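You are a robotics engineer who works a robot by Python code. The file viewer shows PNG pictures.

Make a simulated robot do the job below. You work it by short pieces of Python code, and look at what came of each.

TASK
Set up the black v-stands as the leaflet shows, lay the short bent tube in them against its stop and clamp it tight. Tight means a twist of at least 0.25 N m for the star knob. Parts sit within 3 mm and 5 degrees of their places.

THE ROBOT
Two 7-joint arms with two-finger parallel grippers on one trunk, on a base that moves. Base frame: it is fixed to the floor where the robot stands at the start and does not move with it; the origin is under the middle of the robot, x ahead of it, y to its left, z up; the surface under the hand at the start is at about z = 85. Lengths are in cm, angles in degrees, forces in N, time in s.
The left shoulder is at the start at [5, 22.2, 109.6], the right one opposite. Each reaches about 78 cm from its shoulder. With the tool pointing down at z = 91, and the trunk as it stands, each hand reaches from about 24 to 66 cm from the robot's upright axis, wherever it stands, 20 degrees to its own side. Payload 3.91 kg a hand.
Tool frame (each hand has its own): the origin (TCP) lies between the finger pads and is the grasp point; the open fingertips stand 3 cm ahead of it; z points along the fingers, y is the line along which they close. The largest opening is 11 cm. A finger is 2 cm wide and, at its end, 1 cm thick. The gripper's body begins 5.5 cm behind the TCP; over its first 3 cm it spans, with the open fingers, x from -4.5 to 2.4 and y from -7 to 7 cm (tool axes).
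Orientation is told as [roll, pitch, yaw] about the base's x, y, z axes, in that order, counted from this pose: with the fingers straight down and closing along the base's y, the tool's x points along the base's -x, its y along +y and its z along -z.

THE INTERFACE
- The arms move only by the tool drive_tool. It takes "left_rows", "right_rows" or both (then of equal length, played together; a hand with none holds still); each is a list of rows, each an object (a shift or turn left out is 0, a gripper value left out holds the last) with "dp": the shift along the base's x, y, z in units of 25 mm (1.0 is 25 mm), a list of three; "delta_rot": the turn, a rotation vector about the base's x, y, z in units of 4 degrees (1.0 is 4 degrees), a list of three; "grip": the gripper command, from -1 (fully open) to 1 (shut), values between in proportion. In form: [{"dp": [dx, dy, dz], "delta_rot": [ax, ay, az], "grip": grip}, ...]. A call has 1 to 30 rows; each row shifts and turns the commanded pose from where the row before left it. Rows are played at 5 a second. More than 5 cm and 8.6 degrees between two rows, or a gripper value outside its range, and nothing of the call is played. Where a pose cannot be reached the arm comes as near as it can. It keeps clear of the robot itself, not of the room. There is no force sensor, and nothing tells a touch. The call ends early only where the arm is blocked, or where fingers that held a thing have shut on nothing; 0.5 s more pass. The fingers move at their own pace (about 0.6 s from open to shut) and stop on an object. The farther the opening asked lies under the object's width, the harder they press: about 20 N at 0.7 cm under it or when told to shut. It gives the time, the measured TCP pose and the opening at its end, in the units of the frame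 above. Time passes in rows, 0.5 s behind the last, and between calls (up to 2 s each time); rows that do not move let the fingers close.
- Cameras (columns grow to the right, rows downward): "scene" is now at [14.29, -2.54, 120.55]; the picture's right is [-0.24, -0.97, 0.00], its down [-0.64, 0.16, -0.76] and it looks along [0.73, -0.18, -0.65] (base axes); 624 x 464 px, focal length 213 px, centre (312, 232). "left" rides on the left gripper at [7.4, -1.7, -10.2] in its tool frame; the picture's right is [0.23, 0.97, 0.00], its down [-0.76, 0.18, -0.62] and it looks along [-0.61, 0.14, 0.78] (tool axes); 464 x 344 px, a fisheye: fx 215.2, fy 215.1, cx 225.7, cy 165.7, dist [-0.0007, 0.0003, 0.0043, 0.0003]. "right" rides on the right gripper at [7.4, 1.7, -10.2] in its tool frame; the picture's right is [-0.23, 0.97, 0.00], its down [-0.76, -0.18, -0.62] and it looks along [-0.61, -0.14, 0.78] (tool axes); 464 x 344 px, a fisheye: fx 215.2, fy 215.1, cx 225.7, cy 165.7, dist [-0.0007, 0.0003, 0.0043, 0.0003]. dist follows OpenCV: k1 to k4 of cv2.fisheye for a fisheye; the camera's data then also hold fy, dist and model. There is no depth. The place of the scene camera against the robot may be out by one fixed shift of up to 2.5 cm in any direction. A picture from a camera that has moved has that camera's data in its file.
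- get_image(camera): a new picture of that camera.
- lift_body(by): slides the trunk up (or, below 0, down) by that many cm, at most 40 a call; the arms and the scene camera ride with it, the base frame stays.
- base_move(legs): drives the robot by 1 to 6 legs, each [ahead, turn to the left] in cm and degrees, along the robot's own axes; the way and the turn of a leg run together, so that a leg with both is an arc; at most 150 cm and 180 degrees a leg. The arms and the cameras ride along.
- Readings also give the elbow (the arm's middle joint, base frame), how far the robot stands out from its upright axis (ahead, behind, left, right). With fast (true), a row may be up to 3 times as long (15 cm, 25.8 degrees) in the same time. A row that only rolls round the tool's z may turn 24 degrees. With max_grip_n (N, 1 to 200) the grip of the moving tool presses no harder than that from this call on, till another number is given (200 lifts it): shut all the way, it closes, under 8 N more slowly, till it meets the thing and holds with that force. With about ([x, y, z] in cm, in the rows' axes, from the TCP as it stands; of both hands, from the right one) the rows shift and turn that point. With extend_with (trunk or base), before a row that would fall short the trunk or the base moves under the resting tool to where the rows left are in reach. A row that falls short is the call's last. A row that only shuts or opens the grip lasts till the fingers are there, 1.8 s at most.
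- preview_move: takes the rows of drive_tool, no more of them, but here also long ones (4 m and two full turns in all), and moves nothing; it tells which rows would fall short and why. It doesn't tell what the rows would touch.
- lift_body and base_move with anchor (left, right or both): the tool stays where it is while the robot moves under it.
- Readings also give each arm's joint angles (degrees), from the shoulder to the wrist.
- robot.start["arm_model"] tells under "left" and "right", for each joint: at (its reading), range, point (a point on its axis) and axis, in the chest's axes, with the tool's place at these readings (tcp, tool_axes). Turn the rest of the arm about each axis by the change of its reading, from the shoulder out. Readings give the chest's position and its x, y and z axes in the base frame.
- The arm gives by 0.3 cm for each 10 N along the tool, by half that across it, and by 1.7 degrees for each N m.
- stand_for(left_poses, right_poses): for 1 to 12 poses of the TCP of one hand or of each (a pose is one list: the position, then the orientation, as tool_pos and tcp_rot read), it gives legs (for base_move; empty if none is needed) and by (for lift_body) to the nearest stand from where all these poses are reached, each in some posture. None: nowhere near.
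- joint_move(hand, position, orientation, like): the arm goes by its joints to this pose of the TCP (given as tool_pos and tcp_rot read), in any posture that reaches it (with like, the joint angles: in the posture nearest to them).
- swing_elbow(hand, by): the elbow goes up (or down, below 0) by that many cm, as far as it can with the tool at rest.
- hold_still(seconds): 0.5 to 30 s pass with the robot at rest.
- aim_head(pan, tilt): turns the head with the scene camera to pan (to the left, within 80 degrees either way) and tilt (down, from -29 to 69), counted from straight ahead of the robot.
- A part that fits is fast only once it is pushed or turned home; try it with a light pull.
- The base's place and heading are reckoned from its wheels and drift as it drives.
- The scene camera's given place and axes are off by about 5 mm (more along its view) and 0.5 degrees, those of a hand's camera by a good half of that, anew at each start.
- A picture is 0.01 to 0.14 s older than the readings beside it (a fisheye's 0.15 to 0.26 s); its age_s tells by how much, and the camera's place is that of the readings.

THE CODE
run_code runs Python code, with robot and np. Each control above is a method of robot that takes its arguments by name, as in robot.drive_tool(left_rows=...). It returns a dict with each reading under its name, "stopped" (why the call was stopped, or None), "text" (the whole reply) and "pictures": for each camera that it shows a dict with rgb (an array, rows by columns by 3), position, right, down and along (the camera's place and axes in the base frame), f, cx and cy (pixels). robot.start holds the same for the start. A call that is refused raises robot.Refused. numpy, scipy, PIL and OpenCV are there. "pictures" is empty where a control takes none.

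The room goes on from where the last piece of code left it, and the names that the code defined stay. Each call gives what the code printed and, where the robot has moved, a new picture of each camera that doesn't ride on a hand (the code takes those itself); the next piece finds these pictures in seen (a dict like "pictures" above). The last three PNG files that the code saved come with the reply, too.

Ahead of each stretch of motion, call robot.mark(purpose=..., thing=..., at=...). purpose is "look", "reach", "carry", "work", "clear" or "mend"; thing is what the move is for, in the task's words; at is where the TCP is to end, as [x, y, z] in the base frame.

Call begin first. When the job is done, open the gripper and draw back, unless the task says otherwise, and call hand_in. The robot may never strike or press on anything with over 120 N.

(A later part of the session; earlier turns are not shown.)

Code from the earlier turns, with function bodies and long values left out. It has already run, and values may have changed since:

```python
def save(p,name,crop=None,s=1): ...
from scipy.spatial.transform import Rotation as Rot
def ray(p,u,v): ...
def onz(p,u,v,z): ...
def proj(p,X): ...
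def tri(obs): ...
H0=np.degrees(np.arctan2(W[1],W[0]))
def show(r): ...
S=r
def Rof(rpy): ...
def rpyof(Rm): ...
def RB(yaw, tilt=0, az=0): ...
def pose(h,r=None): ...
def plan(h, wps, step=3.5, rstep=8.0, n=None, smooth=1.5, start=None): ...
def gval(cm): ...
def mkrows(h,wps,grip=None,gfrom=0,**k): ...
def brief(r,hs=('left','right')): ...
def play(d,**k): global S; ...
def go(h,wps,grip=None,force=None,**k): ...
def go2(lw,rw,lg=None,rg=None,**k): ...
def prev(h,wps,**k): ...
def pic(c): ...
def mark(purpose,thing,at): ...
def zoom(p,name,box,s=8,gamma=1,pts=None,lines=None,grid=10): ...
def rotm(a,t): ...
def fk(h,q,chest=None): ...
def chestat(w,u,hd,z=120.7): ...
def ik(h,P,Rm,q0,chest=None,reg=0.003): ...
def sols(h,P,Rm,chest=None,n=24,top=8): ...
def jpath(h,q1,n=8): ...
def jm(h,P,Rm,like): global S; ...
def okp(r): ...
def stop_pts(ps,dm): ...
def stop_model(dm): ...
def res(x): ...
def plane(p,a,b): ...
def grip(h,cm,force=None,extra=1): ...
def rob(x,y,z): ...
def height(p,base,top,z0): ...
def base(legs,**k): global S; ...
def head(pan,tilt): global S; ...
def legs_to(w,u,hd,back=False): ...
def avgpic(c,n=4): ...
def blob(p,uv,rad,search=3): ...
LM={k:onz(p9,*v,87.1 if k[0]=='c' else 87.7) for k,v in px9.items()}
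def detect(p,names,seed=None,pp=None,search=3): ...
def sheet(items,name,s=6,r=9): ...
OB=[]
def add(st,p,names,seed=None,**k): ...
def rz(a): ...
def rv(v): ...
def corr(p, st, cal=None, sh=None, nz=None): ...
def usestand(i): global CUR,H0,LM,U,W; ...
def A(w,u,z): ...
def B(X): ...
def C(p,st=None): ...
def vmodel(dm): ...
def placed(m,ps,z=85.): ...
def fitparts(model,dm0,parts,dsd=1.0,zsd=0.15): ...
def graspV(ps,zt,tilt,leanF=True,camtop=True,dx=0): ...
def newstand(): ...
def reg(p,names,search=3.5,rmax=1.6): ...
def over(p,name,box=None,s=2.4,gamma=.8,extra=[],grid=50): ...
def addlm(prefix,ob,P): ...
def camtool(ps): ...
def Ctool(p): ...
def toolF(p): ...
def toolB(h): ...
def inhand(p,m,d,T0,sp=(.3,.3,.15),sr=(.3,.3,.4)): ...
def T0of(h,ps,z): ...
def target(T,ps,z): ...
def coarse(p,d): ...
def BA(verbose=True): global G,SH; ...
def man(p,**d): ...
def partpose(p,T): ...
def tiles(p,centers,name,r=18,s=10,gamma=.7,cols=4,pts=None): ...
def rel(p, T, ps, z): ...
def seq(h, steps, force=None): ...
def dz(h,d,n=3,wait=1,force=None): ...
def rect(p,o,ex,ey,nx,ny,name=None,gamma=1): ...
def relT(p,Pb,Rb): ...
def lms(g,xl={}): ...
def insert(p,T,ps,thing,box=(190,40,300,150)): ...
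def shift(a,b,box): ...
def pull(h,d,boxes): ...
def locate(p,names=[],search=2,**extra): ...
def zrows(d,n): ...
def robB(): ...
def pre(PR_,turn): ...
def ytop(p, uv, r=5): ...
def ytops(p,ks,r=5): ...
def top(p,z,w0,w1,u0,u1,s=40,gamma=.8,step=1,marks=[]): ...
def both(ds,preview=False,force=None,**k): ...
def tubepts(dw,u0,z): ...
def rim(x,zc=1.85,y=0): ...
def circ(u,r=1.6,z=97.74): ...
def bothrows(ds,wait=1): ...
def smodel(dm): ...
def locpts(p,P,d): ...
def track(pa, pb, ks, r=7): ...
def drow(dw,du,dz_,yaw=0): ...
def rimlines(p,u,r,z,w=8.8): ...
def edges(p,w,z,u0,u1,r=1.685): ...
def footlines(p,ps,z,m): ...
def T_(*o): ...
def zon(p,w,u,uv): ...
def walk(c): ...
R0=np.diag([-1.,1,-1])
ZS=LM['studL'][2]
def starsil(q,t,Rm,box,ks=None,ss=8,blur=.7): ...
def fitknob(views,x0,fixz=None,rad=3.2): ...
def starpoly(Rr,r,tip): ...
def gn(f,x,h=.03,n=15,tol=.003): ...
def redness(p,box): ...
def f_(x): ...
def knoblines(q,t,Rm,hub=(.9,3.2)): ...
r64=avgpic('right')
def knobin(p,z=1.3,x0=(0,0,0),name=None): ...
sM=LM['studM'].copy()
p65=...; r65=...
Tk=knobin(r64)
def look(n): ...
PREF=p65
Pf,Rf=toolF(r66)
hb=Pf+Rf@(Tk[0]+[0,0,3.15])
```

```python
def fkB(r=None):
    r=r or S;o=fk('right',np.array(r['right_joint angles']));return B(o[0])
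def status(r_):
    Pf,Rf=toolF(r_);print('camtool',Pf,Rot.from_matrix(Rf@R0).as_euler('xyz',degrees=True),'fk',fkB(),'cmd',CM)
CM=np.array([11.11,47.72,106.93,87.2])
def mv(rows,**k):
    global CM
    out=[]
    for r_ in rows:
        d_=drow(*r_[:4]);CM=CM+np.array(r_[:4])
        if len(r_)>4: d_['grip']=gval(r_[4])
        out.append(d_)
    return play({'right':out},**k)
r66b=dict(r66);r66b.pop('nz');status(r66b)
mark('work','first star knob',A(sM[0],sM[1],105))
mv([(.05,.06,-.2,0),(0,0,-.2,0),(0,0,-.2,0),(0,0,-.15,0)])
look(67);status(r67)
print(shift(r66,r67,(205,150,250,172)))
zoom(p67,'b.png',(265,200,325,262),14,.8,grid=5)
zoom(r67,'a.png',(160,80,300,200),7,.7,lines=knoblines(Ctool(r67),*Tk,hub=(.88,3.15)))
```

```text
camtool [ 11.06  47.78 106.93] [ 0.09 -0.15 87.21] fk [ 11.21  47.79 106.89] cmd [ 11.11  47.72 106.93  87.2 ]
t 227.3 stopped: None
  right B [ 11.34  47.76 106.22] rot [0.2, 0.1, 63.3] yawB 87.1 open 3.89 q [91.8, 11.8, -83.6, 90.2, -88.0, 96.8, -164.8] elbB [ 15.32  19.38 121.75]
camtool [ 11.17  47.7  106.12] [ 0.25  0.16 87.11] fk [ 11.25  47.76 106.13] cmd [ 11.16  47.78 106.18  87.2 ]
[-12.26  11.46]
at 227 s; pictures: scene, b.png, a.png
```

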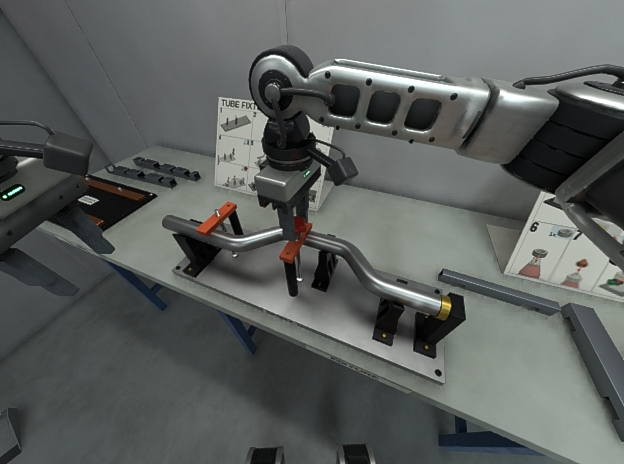

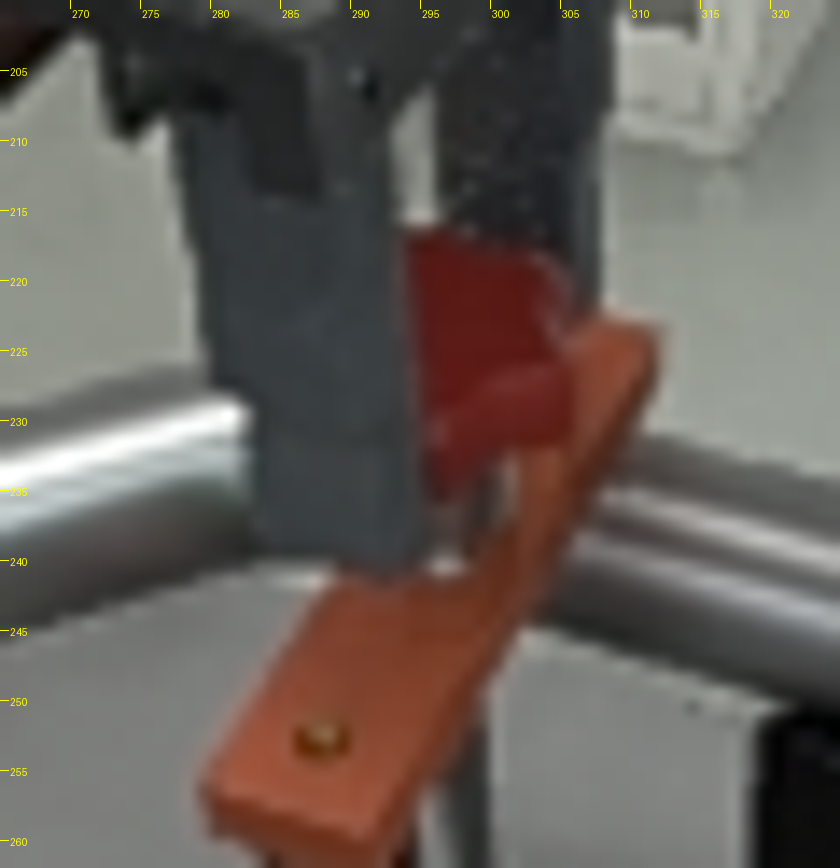

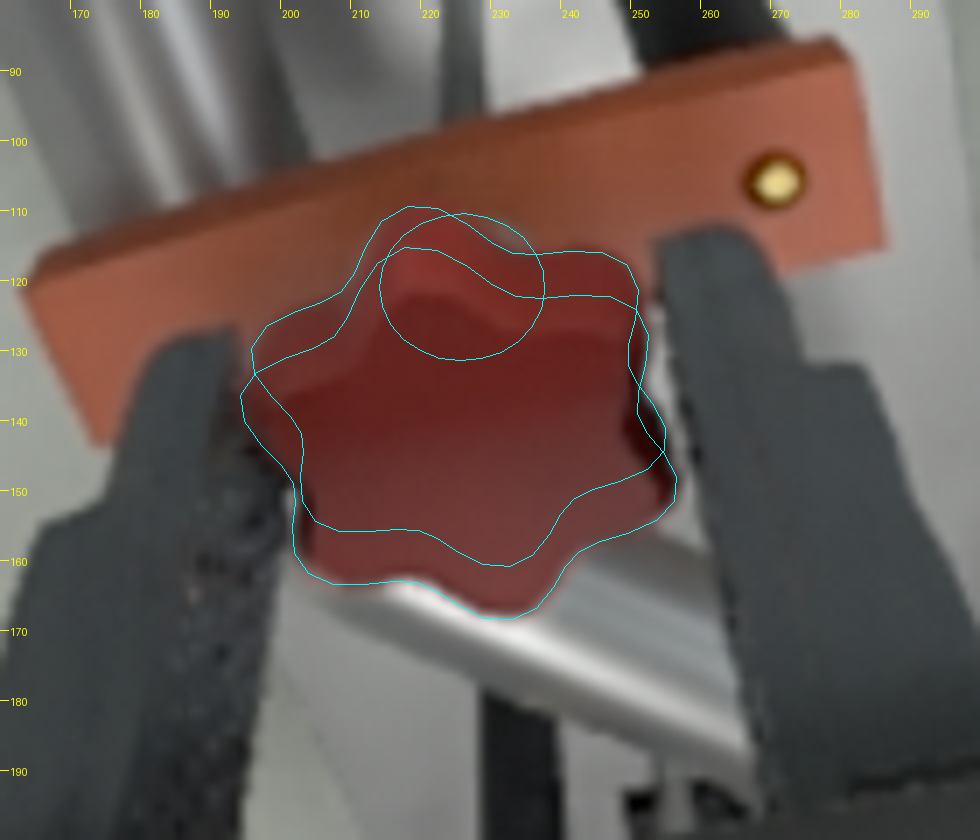

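```python
mv([(0,.02,-.25,0),(0,0,-.25,0),(0,0,-.2,0)])
look(68);status(r68)
zoom(p68,'b.png',(265,200,325,262),14,.8,grid=5)
zoom(r68,'a.png',(160,80,300,200),7,.7,lines=knoblines(Ctool(r68),*Tk,hub=(.88,3.15)))
```

```text
t 228.1 stopped: None
  right B [ 11.24  47.77 105.78] rot [0.1, 0.2, 63.3] yawB 87.1 open 3.89 q [91.4, 11.8, -83.9, 90.3, -88.4, 96.5, -164.7] elbB [ 15.24  19.25 121.59]
camtool [ 11.04  47.73 105.7 ] [ 0.14  0.15 87.04] fk [ 11.17  47.63 105.82] cmd [ 11.16  47.8  105.48  87.2 ]
at 228 s; pictures: scene, b.png, a.png
```

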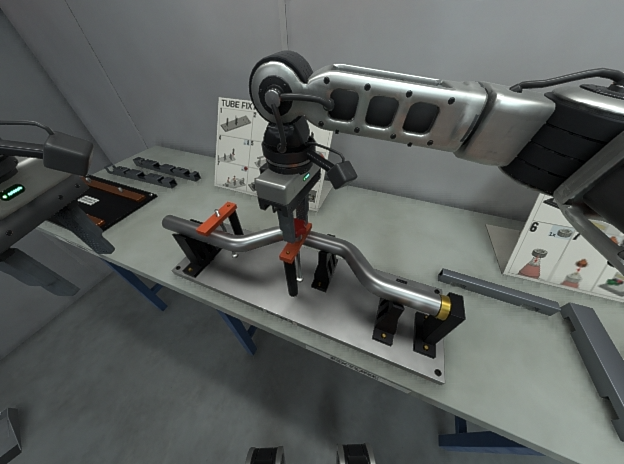

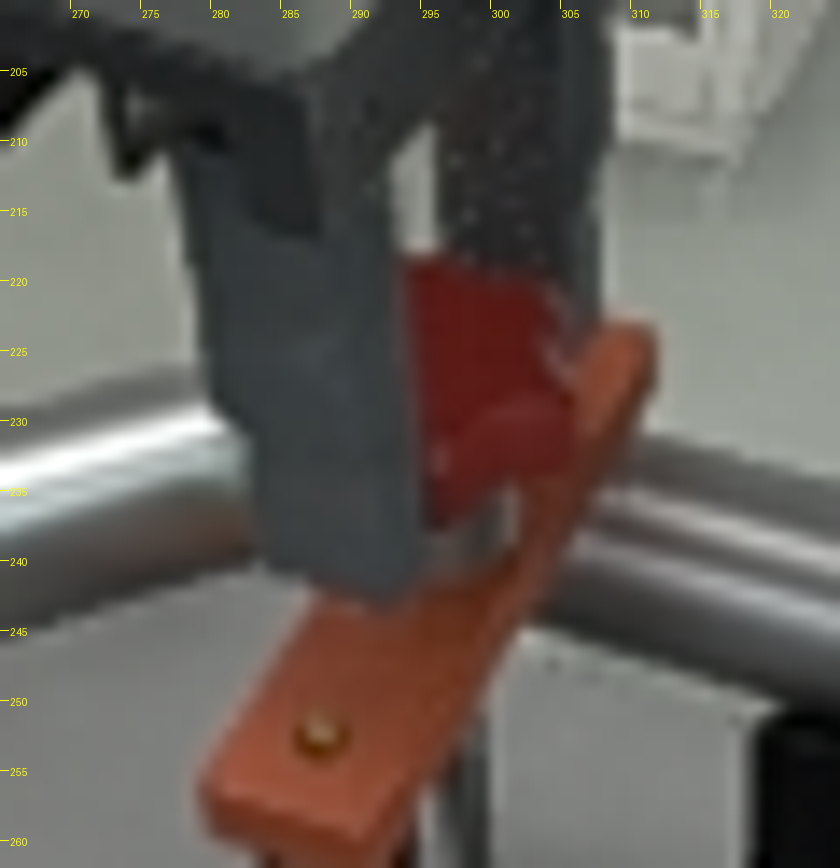

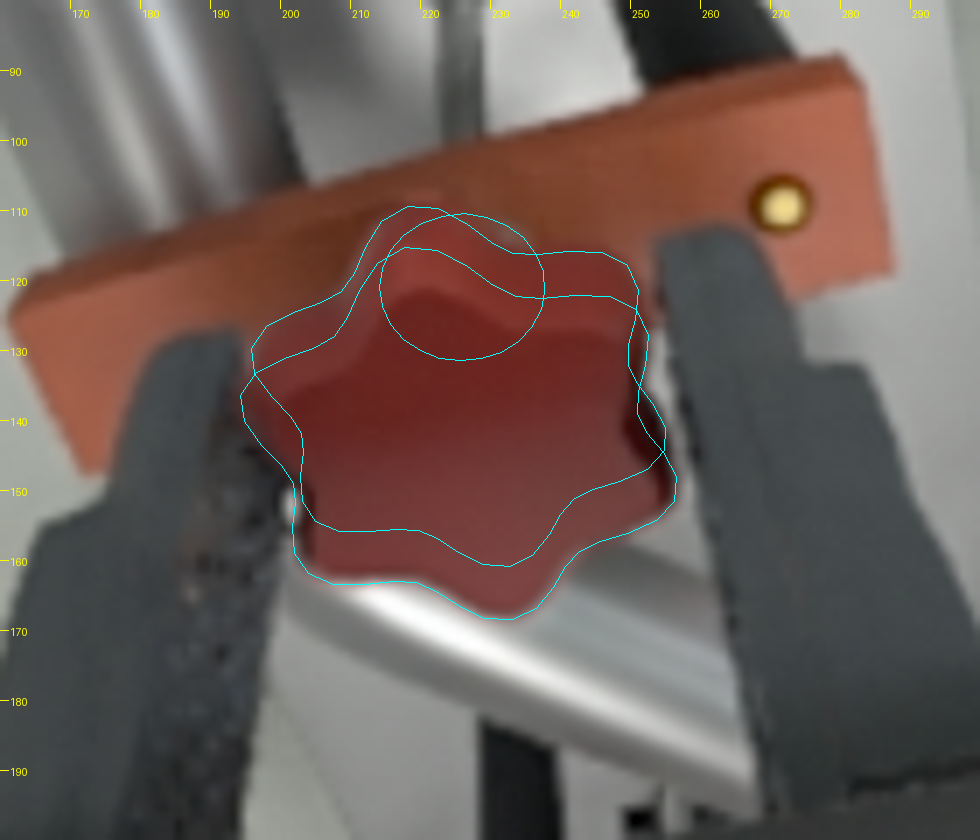

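```python
rows=[drow(0,0,0,-20)]*16
r=robot.preview_move(right_rows=rows);print(r['text'])
if okp(r):
    mv([(0,0,0,-20)]*8)
    look(69);status(r69)
    zoom(p69,'b.png',(265,200,325,262),14,.8,grid=5)
    zoom(r69,'a.png',(160,80,300,200),7,.7,lines=knoblines(Ctool(r69),*Tk,hub=(.88,3.15)))
```

```text
every row is in reach
t 230.1 stopped: None
  right B [ 11.17  47.94 105.68] rot [0.0, 0.0, -96.4] yawB -72.6 open 3.89 q [93.4, 11.9, -86.3, 90.3, -86.6, 94.3, -5.1] elbB [ 15.54  19.26 122.35]
camtool [ 11.17  47.95 105.74] [  0.05  -0.04 -72.56] fk [ 11.15  47.89 105.72] cmd [ 11.16  47.8  105.48 -72.8 ]
at 230 s; pictures: scene, b.png, a.png
```

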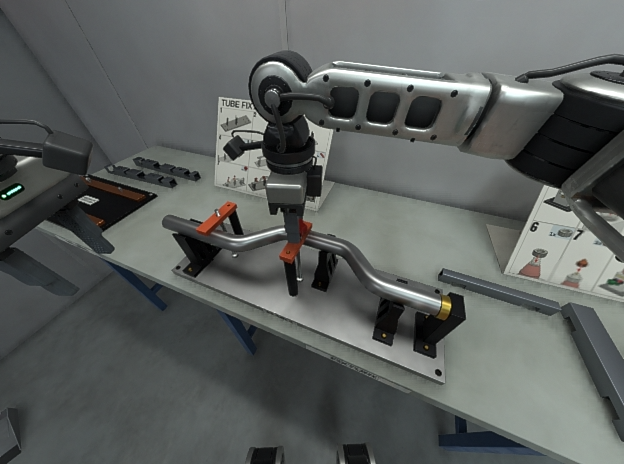

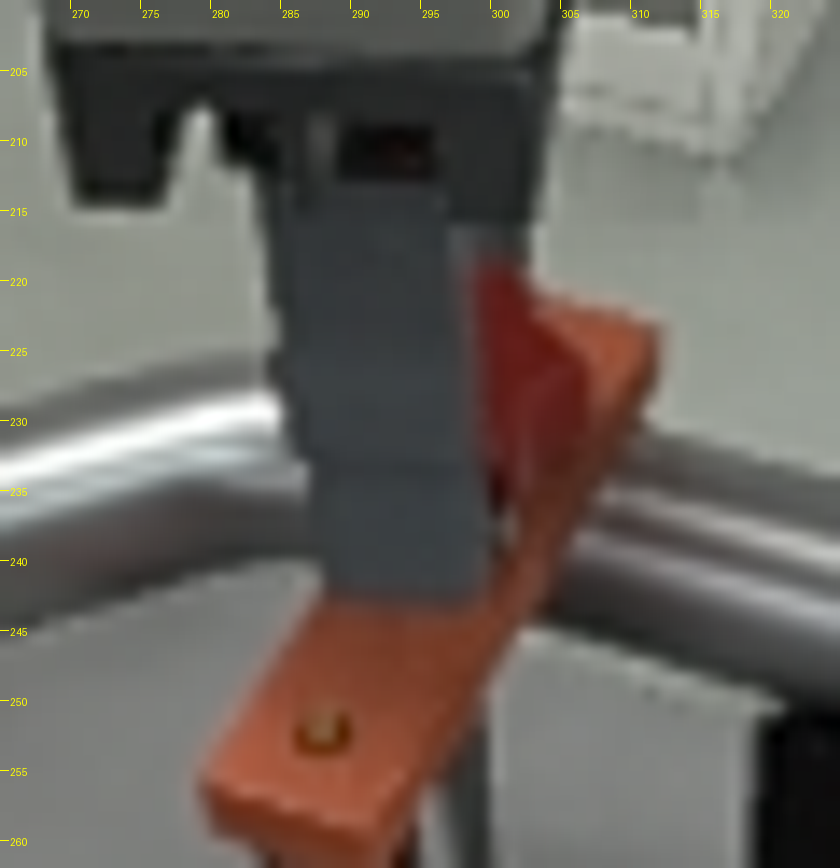

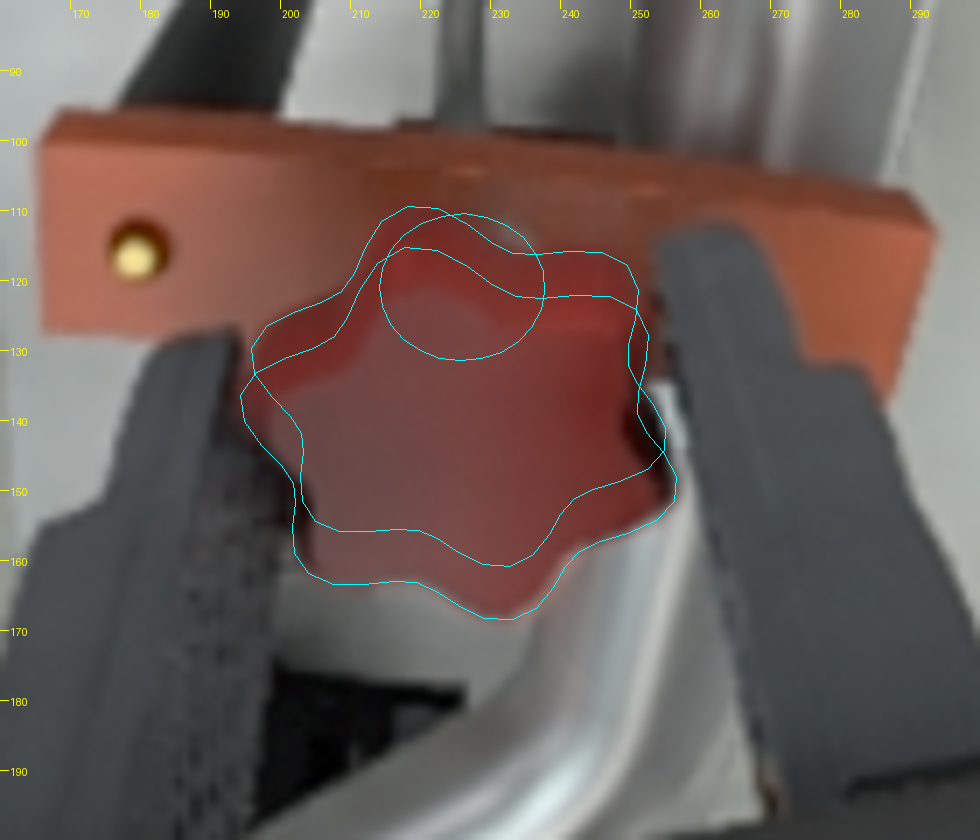

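```python
mv([(0,0,0,-170/8)]*8)
look(70);status(r70)
zoom(p70,'b.png',(265,200,325,262),14,.8,grid=5)
zoom(r70,'a.png',(160,80,300,200),7,.7,lines=knoblines(Ctool(r70),*Tk,hub=(.88,3.15)))
for r_ in (r67,r68,r69,r70):
    q_=C(r_);ks=[k for k in ('Mft','pinM','Lft','pinL') if 5<proj(q_,LM[k])[1]<150 and 30<proj(q_,LM[k])[0]<430 and not (150<proj(q_,LM[k])[0]<300 and proj(q_,LM[k])[1]>120)]
    locate(r_,[],**ytops(r_,ks));status(r_)
```

```text
t 232.2 stopped: None
  right B [ 11.27  47.59 105.72] rot [0.0, 0.0, 93.1] yawB 116.9 open 3.89 q [95.9, 12.2, -89.5, 90.4, -84.2, 91.7, 165.2] elbB [ 15.16  19.07 124.07]
camtool [ 11.15  47.61 105.67] [  0.     0.03 116.87] fk [ 11.27  47.76 105.63] cmd [  11.16   47.8   105.48 -242.8 ]
{'Mft': [0.2, -0.1], 'pinM': [-0.2, -0.7]}
nz [ 0.    0.05 -0.02 -0.   -0.02 -0.01] {'Mft': [0.2, 0.1], 'pinM': [-0.1, -0.1]}
camtool [ 11.18  47.73 106.17] [ 0.22  0.16 87.11] fk [ 11.27  47.76 105.63] cmd [  11.16   47.8   105.48 -242.8 ]
{'Mft': [0.8, 0.5], 'pinM': [1.3, 0.8]}
nz [-0.08 -0.05 -0.    0.04 -0.04 -0.01] {'Mft': [-0.0, 0.1], 'pinM': [0.1, 0.0]}
camtool [ 11.11  47.67 105.67] [ 0.11  0.2  87.03] fk [ 11.27  47.76 105.63] cmd [  11.16   47.8   105.48 -242.8 ]
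{'Mft': [0.5, -3.3], 'pinM': [-0.9, 0.2]}
nz [ 0.05 -0.03  0.05 -0.18 -0.07  0.02] {'Mft': [0.6, -2.7], 'pinM': [-0.4, 0.6]}
camtool [ 11.2   47.91 105.7 ] [ -0.03  -0.2  -72.61] fk [ 11.27  47.76 105.63] cmd [  11.16   47.8   105.48 -242.8 ]
{'Mft': [1.4, 0.3]}
nz [-0.1  -0.02 -0.01  0.02 -0.08 -0.05] {'Mft': [0.2, 0.0]}
camtool [ 11.27  47.62 105.66] [ -0.08   0.06 116.86] fk [ 11.27  47.76 105.63] cmd [  11.16   47.8   105.48 -242.8 ]
at 232 s; pictures: scene, b.png, a.png
```

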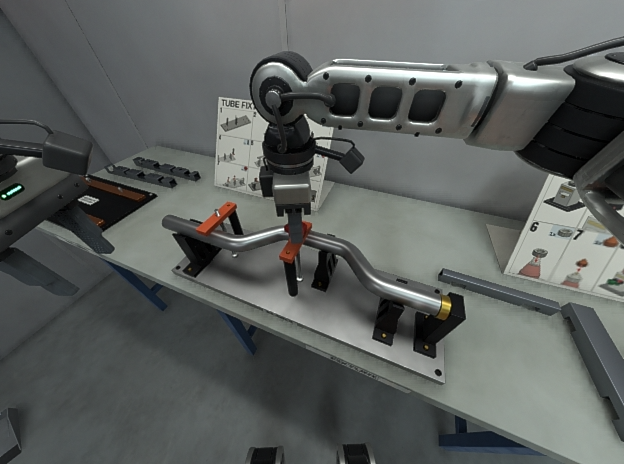

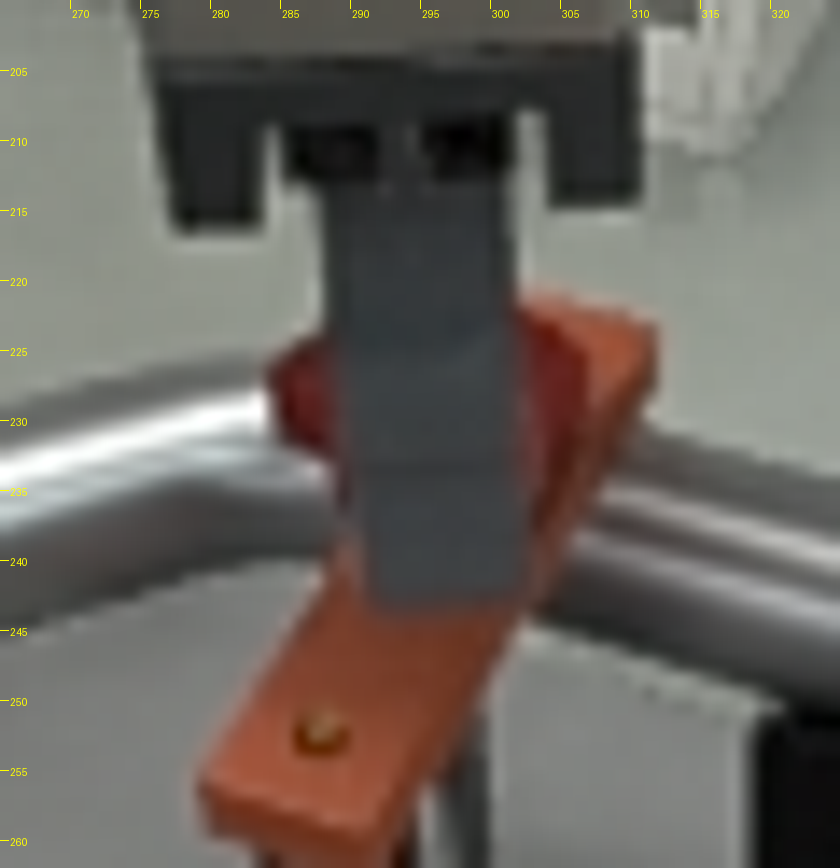

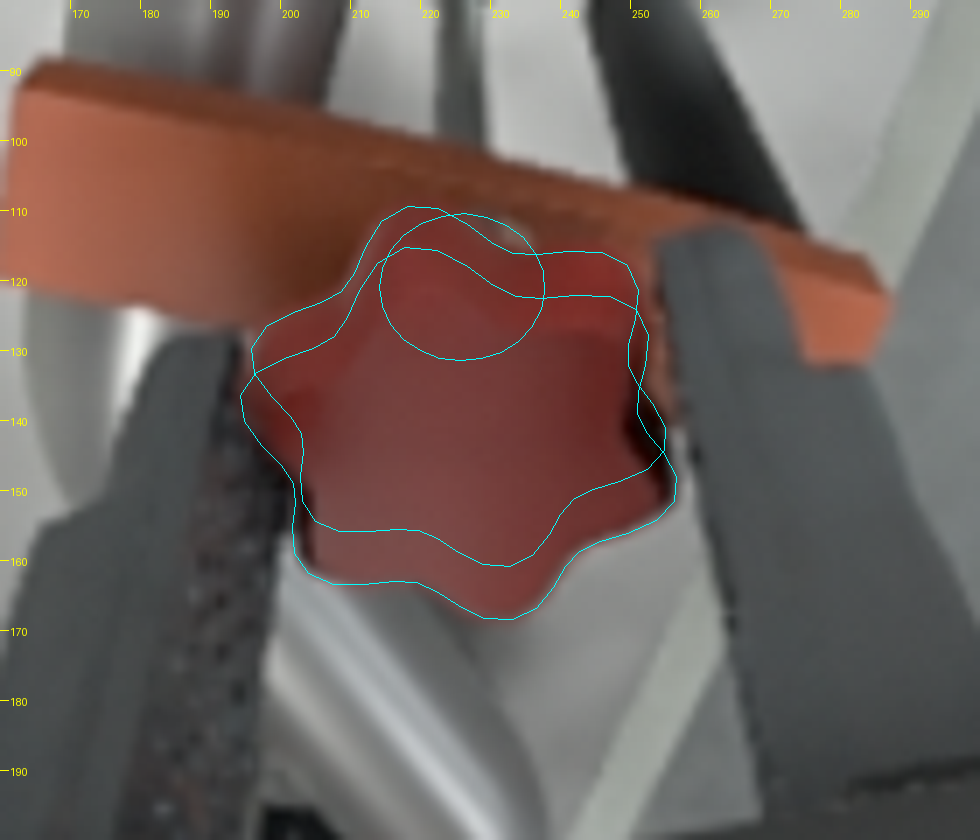

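```python
mv([(0,0,.25,0),(0,0,.25,0)])
look(71);status(r71)
print('hand in scene',shift(p70,p71,(268,165,318,220)),'fixture',shift(p70,p71,(400,280,470,370)))
print('67->68',shift(p67,p68,(262,165,318,215)),shift(p67,p68,(400,280,470,370)),'66->67',shift(p66,p67,(262,165,318,215)),shift(p66,p67,(400,280,470,370)))
print('strap in hand cam',shift(r70,r71,(155,80,200,120)))
```

```text
t 232.7 stopped: None
  right B [ 11.27  47.59 105.72] rot [0.0, 0.0, 93.1] yawB 116.9 open 3.89 q [96.0, 12.2, -89.5, 90.6, -84.1, 91.8, 165.3] elbB [ 15.16  19.07 124.07]
camtool [ 11.16  47.61 105.67] [  0.04   0.06 116.85] fk [ 11.27  47.71 105.75] cmd [  11.16   47.8   105.98 -242.8 ]
hand in scene [-0.02 -0.11] fixture [0.32 0.2 ]
67->68 [-0.18  2.9 ] [-0.31 -0.15] 66->67 [0.4  4.37] [-0.05 -0.12]
strap in hand cam [-0.25  1.27]
at 233 s; pictures: scene
```

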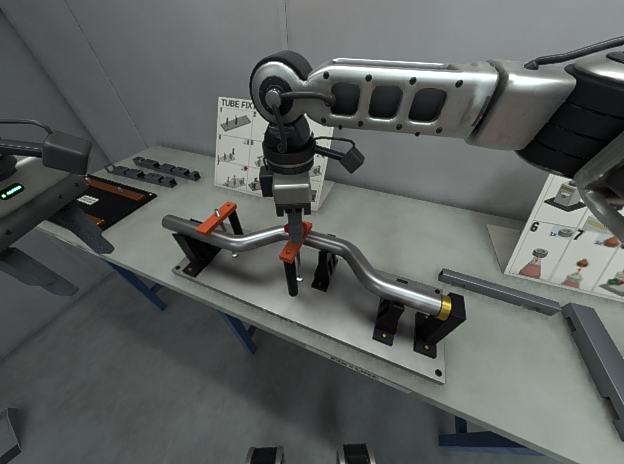

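```python
def G_(cm): return {'grip':gval(cm)}
def rolls(a):
    n=int(np.ceil(abs(a)/23.8));return [drow(0,0,0,a/n)]*n
def run(rows,**k):
    global CM
    for r_ in rows:
        CM=CM+np.array([*(rz(-H0)@np.array(r_.get('dp',[0,0,0]))*2.5),r_.get('delta_rot',[0,0,0])[2]*4])
    return play({'right':rows},**k)
run([drow(0,0,-.32),G_(5.2)]+rolls(330)+[G_(0)])
look(72);status(r72)
zoom(r72,'a.png',(160,80,300,200),7,.7,lines=knoblines(Ctool(r72),Tk[0],Tk[1]@rz(30),hub=(.88,3.15)))
zoom(p72,'b.png',(265,200,325,262),14,.8,grid=5)
print('68->72',shift(p68,p72,(262,165,318,215)),shift(p68,p72,(400,280,470,370)))
```

```text
t 237.5 stopped: None
  right B [ 11.12  47.82 105.68] rot [-0.1, -0.3, 63.3] yawB 87.1 open 3.89 q [91.3, 12.0, -83.8, 90.7, -88.8, 96.2, -164.5] elbB [ 15.56  19.3  121.57]
camtool [ 11.    47.74 105.7 ] [ 0.   -0.41 86.9 ] fk [ 11.29  47.8  105.79] cmd [ 11.16  47.8  105.66  87.2 ]
68->72 [-0.18  0.17] [0.55 0.07]
at 238 s; pictures: scene, a.png, b.png
```

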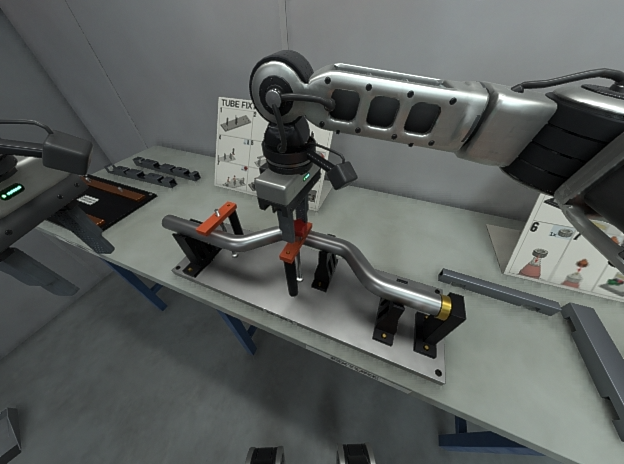

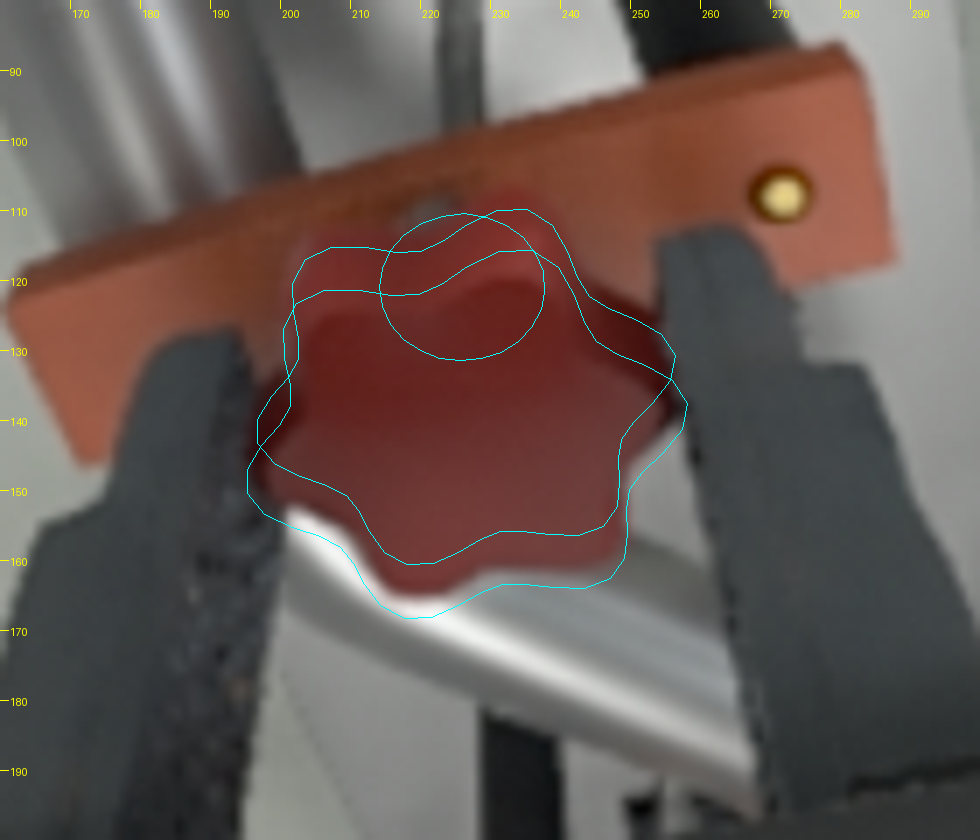

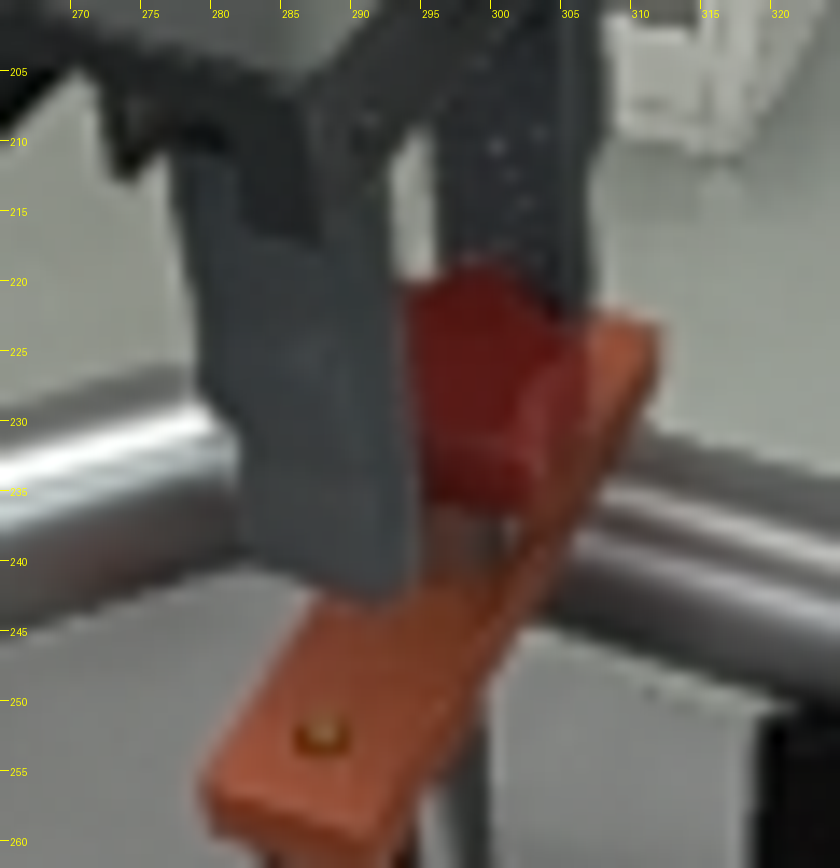

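```python
def kshow(r_,p_,ang):
    zoom(r_,'a.png',(160,80,300,200),7,.7,lines=knoblines(Ctool(r_),Tk[0],Tk[1]@rz(ang),hub=(.88,3.15))[:1])
    c_=proj(C(p_),SX);zoom(p_,'b.png',(int(c_[0])-32,int(c_[1])-32,int(c_[0])+32,int(c_[1])+30),12,.8,grid=5)
SX=LM['studM']
run([drow(0,0,-.12,-8)]+rolls(-322))
look(73);status(r73);kshow(r73,p73,30)
print('70->73',shift(p70,p73,(268,165,318,220)),shift(p70,p73,(400,280,470,370)))
```

```text
t 241.1 stopped: None
  right B [ 11.23  47.75 105.62] rot [0.0, -0.5, 92.9] yawB 116.7 open 3.89 q [94.8, 12.3, -88.4, 90.7, -85.2, 92.2, 165.5] elbB [ 15.68  19.08 123.19]
camtool [ 11.05  47.84 105.57] [ -0.03  -0.35 116.73] fk [ 11.24  47.79 105.52] cmd [  11.16   47.8   105.54 -242.8 ]
70->73 [-0.27  0.99] [-0.12  0.35]
at 241 s; pictures: scene, a.png, b.png
```

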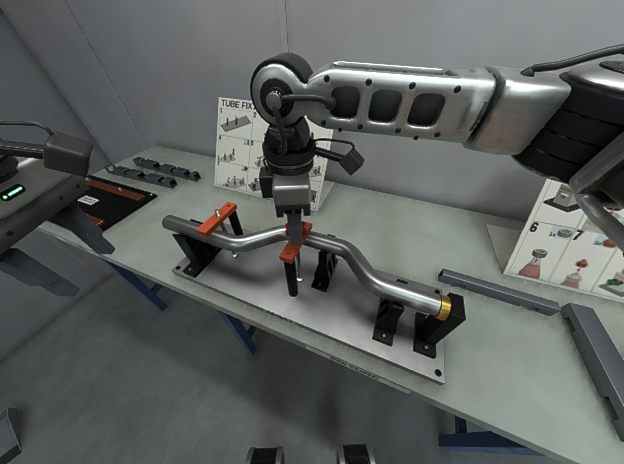

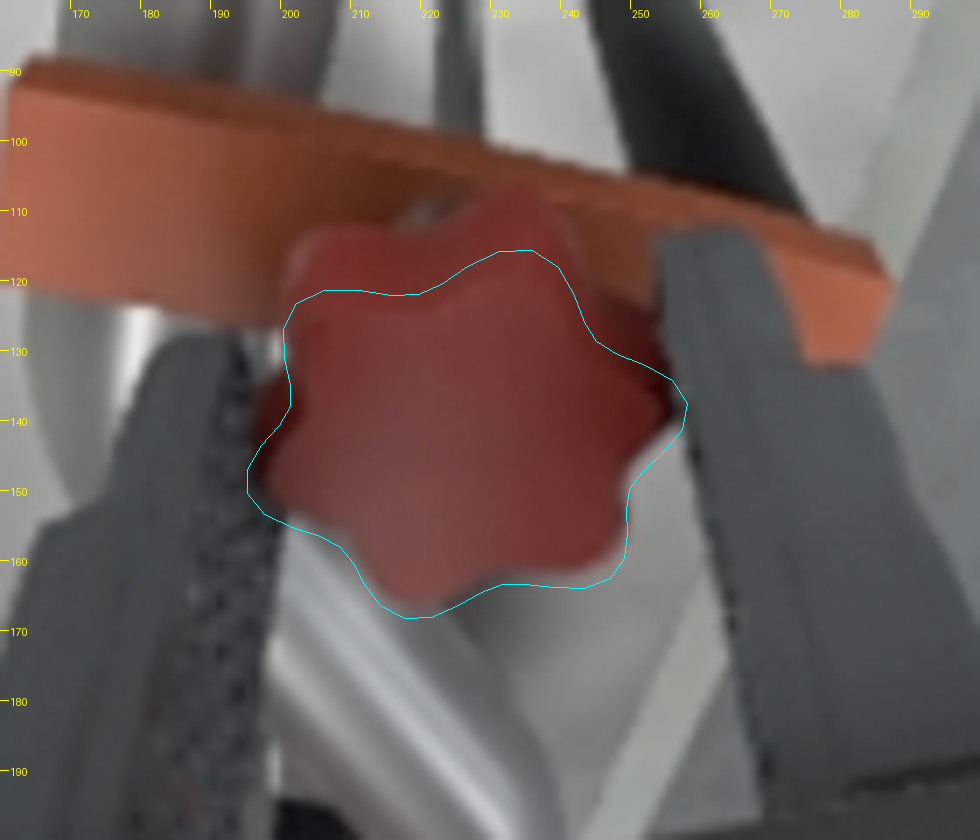

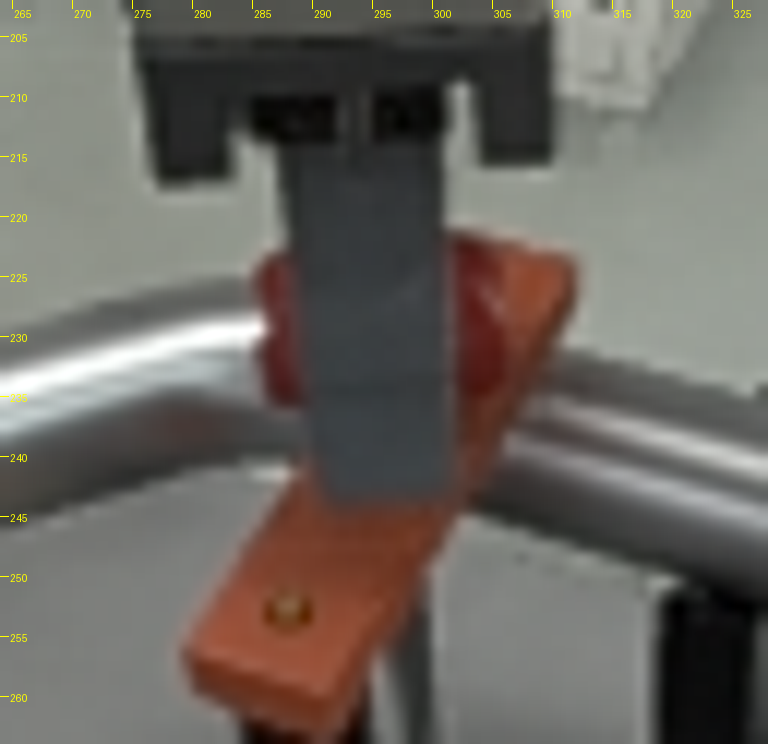

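```python
def kang(p,z=1.3):
    q=Ctool(p);box=(185,98,265,180);x0,y0,x1,y1=box;a=p['rgb'][y0:y1,x0:x1].astype(float)
    k=(a[...,0]-a[...,1])-3*np.maximum(a[...,1]-a[...,2],0);hi=np.median(k[30:55,25:55]);rd=np.clip((k/hi-.15)/.6,0,1)
    Dm=np.diag([-1.,1,-1]);f=lambda x:(starsil(q,np.array([x[0],x[1],z]),Dm@rz(x[2]*20),box,ss=4)-rd).ravel()
    a0=min(range(0,60,6),key=lambda t:(f([.05,-.05,t/20])**2).sum())
    x,c=gn(f,[.05,-.05,a0/20],h=.05,n=8);return np.array([x[0],x[1],(x[2]*20)%60,c])
for r_ in (r64,r68,r69,r70,r72,r73): print(kang(r_))
wr60=lambda t:(t+30)%60-30
def stroke(parts=1,dzz=-.115):
    run([G_(5.2)]+rolls(330)+[G_(0)]);a0=kang(avgpic('right',2))
    if S['stopped']: return True
    for i in range(parts):
        run(([drow(0,0,dzz,-8)]+rolls(-330/parts+8)) if i==0 else rolls(-330/parts))
        a1=kang(avgpic('right',2));print('  knob in hand',a0,a1)
        if S['stopped'] or abs(wr60(a1[2]-a0[2]))>3: return True
    return False
sl=stroke()
look(74);status(r74);kshow(r74,p74,kang(r74)[2])
print(sl,'73->74',shift(p73,p74,(268,165,318,220)),shift(p73,p74,(400,280,470,370)))
```

```text
[-0.03 -0.07  0.66 77.62]
[ 0.02 -0.03  0.5  58.03]
[  0.04  -0.04  59.94 166.04]
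[ 0.02 -0.04 59.95 96.57]
[ 0.19 -0.   30.94 60.07]
[ 0.17 -0.02 30.27 83.51]
t 245.4 stopped: None
  right B [ 11.25  47.75 105.6 ] rot [0.0, -0.3, 63.6] yawB 87.4 open 3.89 q [91.0, 12.0, -83.8, 90.6, -89.0, 96.1, -164.9] elbB [ 15.66  19.4  121.08]
t 248.8 stopped: None
  right B [ 11.16  47.75 105.42] rot [0.1, -0.5, 93.5] yawB 117.3 open 3.89 q [94.4, 12.3, -88.4, 90.8, -85.6, 92.1, 165.1] elbB [ 15.62  19.21 123.21]
  knob in hand [ 0.15 -0.03 59.47 64.22] [ 0.17 -0.02 59.33 76.01]
camtool [ 11.07  47.7  105.38] [  0.03  -0.37 117.26] fk [ 11.24  47.85 105.53] cmd [  11.16   47.8   105.42 -242.8 ]
False 73->74 [0.52 1.81] [-0.34  0.4 ]
at 249 s; pictures: scene, a.png, b.png
```

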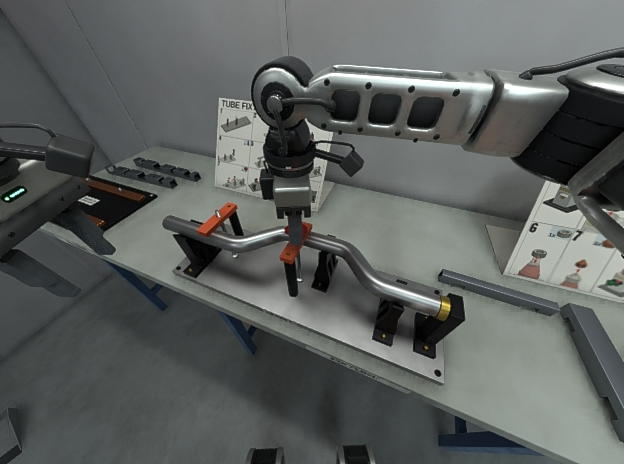

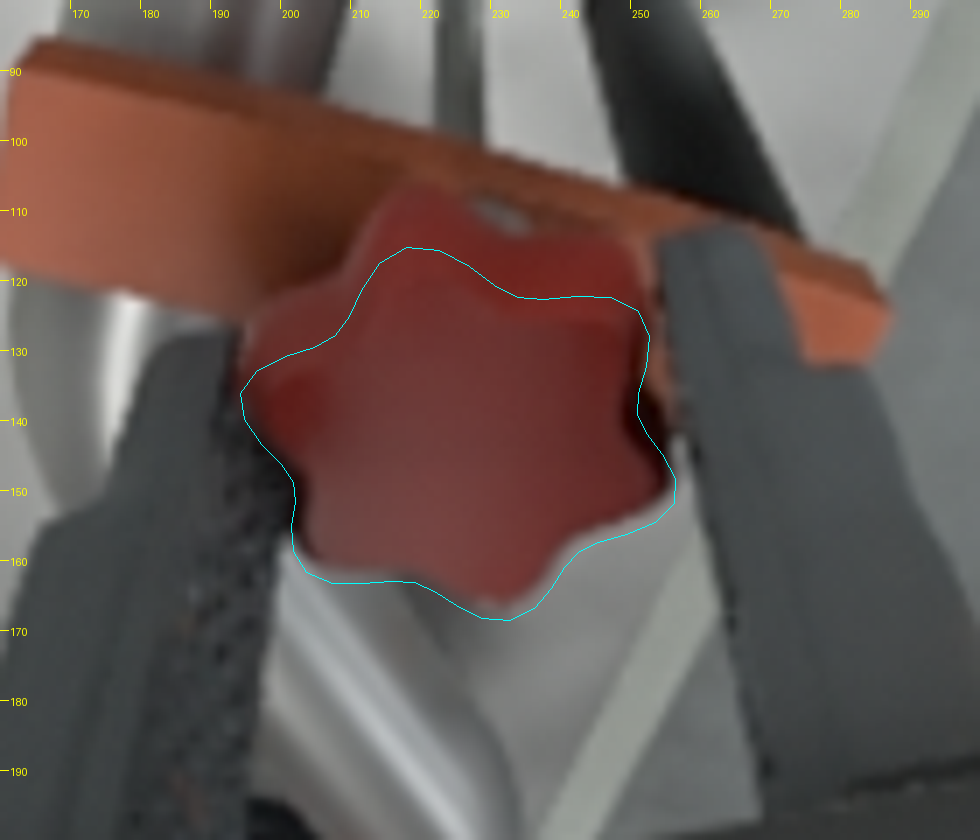

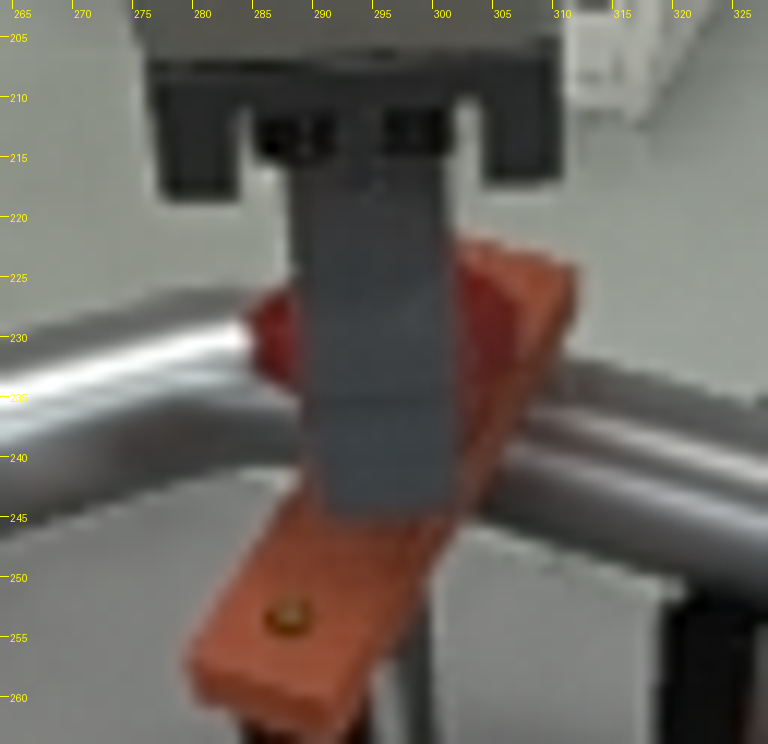

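```python
for n_ in range(3):
    sl=stroke(2,-.125)
    if sl: break
look(75);status(r75);kshow(r75,p75,kang(r75)[2]);print(n_,sl)
```

```text
t 253.0 stopped: None
  right B [ 11.19  47.76 105.43] rot [0.3, -0.5, 63.5] yawB 87.3 open 3.89 q [90.9, 12.1, -84.1, 90.7, -89.0, 95.6, -164.9] elbB [ 15.52  19.44 121.14]
t 255.0 stopped: None
  right B [ 11.15  47.71 105.45] rot [0.0, -0.1, -101.8] yawB -78.0 open 3.89 q [91.4, 11.9, -85.0, 90.5, -88.5, 95.4, 0.5] elbB [ 15.12  19.41 121.9 ]
  knob in hand [ 0.18 -0.   30.52 65.15] [  0.2   -0.03  30.11 151.92]
t 256.8 stopped: None
  right B [ 11.2   47.82 105.38] rot [0.0, -0.3, 93.3] yawB 117.1 open 3.89 q [93.7, 12.1, -87.7, 90.6, -86.3, 92.8, 165.3] elbB [ 15.62  19.36 122.65]
  knob in hand [ 0.18 -0.   30.52 65.15] [ 0.16 -0.02 29.86 88.05]
t 261.4 stopped: None
  right B [ 11.23  47.82 105.4 ] rot [0.0, -0.2, 63.5] yawB 87.3 open 3.89 q [90.7, 12.0, -84.1, 90.7, -89.3, 95.9, -164.7] elbB [ 15.43  19.49 121.29]
t 263.5 stopped: None
  right B [ 11.28  48.   105.34] rot [-0.2, -0.3, -101.6] yawB -77.8 open 3.82 q [91.9, 11.7, -85.5, 90.1, -88.0, 95.2, 0.2] elbB [ 15.32  19.59 121.94]
  knob in hand [ 0.18 -0.02 58.39 61.03] [  0.08  -0.02   9.68 146.82]
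camtool [ 11.2   47.95 105.39] [ -0.08  -0.3  -77.85] fk [ 11.35  47.79 105.35] cmd [ 11.16  47.8  105.17 -77.8 ]
1 True
at 263 s; pictures: scene, a.png, b.png
```

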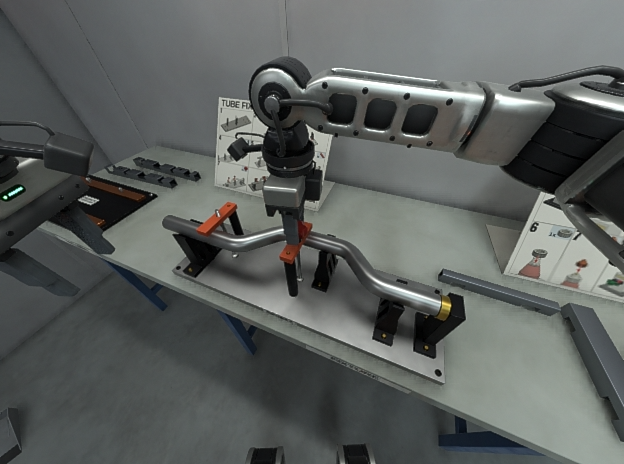

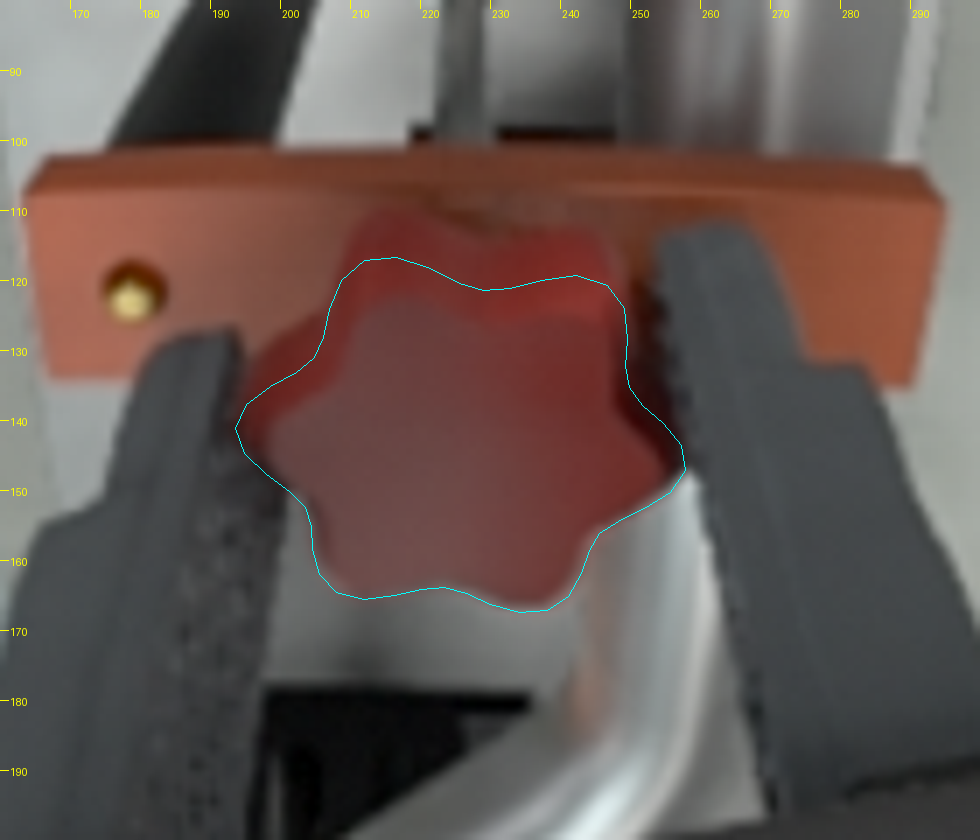

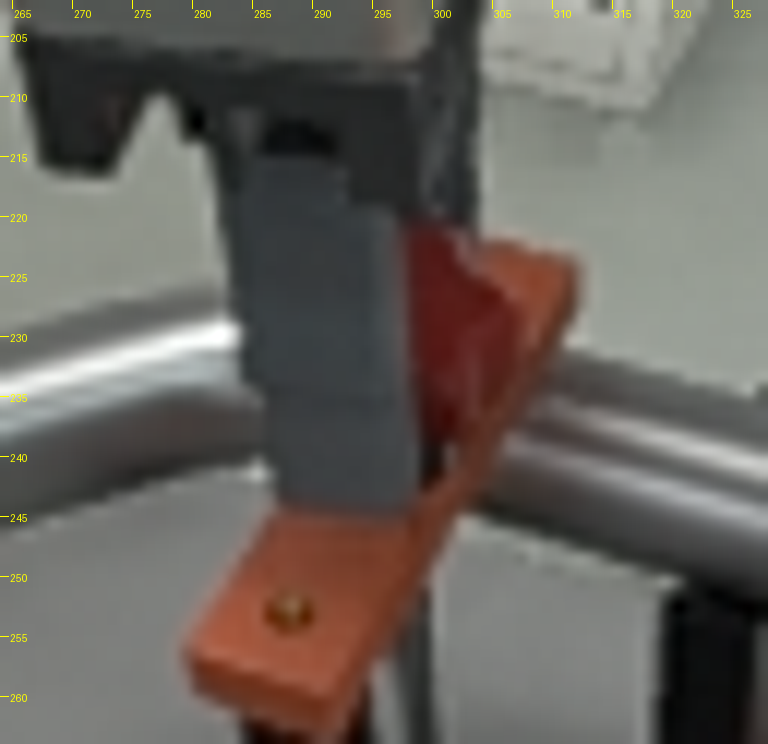

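```python
a0=kang(r75)
run([drow(0,0,.15,-4)]+[drow(0,0,0,-4)]*4)
S1=S
rr=[robot.get_image(camera='right') for i in range(4)]
print([(x_['time'] if 'time' in x_ else None,x_['right_tcp_rot'],x_['right_joint angles'][6]) for x_ in rr if 'right_tcp_rot' in x_], list(rr[0].keys()))
look(76);status(r76);a1=kang(r76);print(a0,a1);kshow(r76,p76,a1[2])
```

```text
t 265.2 stopped: None
  right B [ 11.3   47.98 105.37] rot [0.0, -0.2, -121.2] yawB -97.4 open 3.83 q [92.1, 11.8, -85.6, 90.4, -88.0, 95.0, 19.8] elbB [ 15.56  19.56 121.78]
[] ['stopped', 'text', 'taken', 'pictures']
camtool [ 11.35  47.91 105.35] [  0.2   -0.17 -97.29] fk [ 11.36  47.8  105.4 ] cmd [ 11.16  47.8  105.33 -97.8 ]
[  0.08  -0.02   9.89 136.49] [ 0.09 -0.05 20.79 92.47]
at 265 s; pictures: scene, a.png, b.png
```

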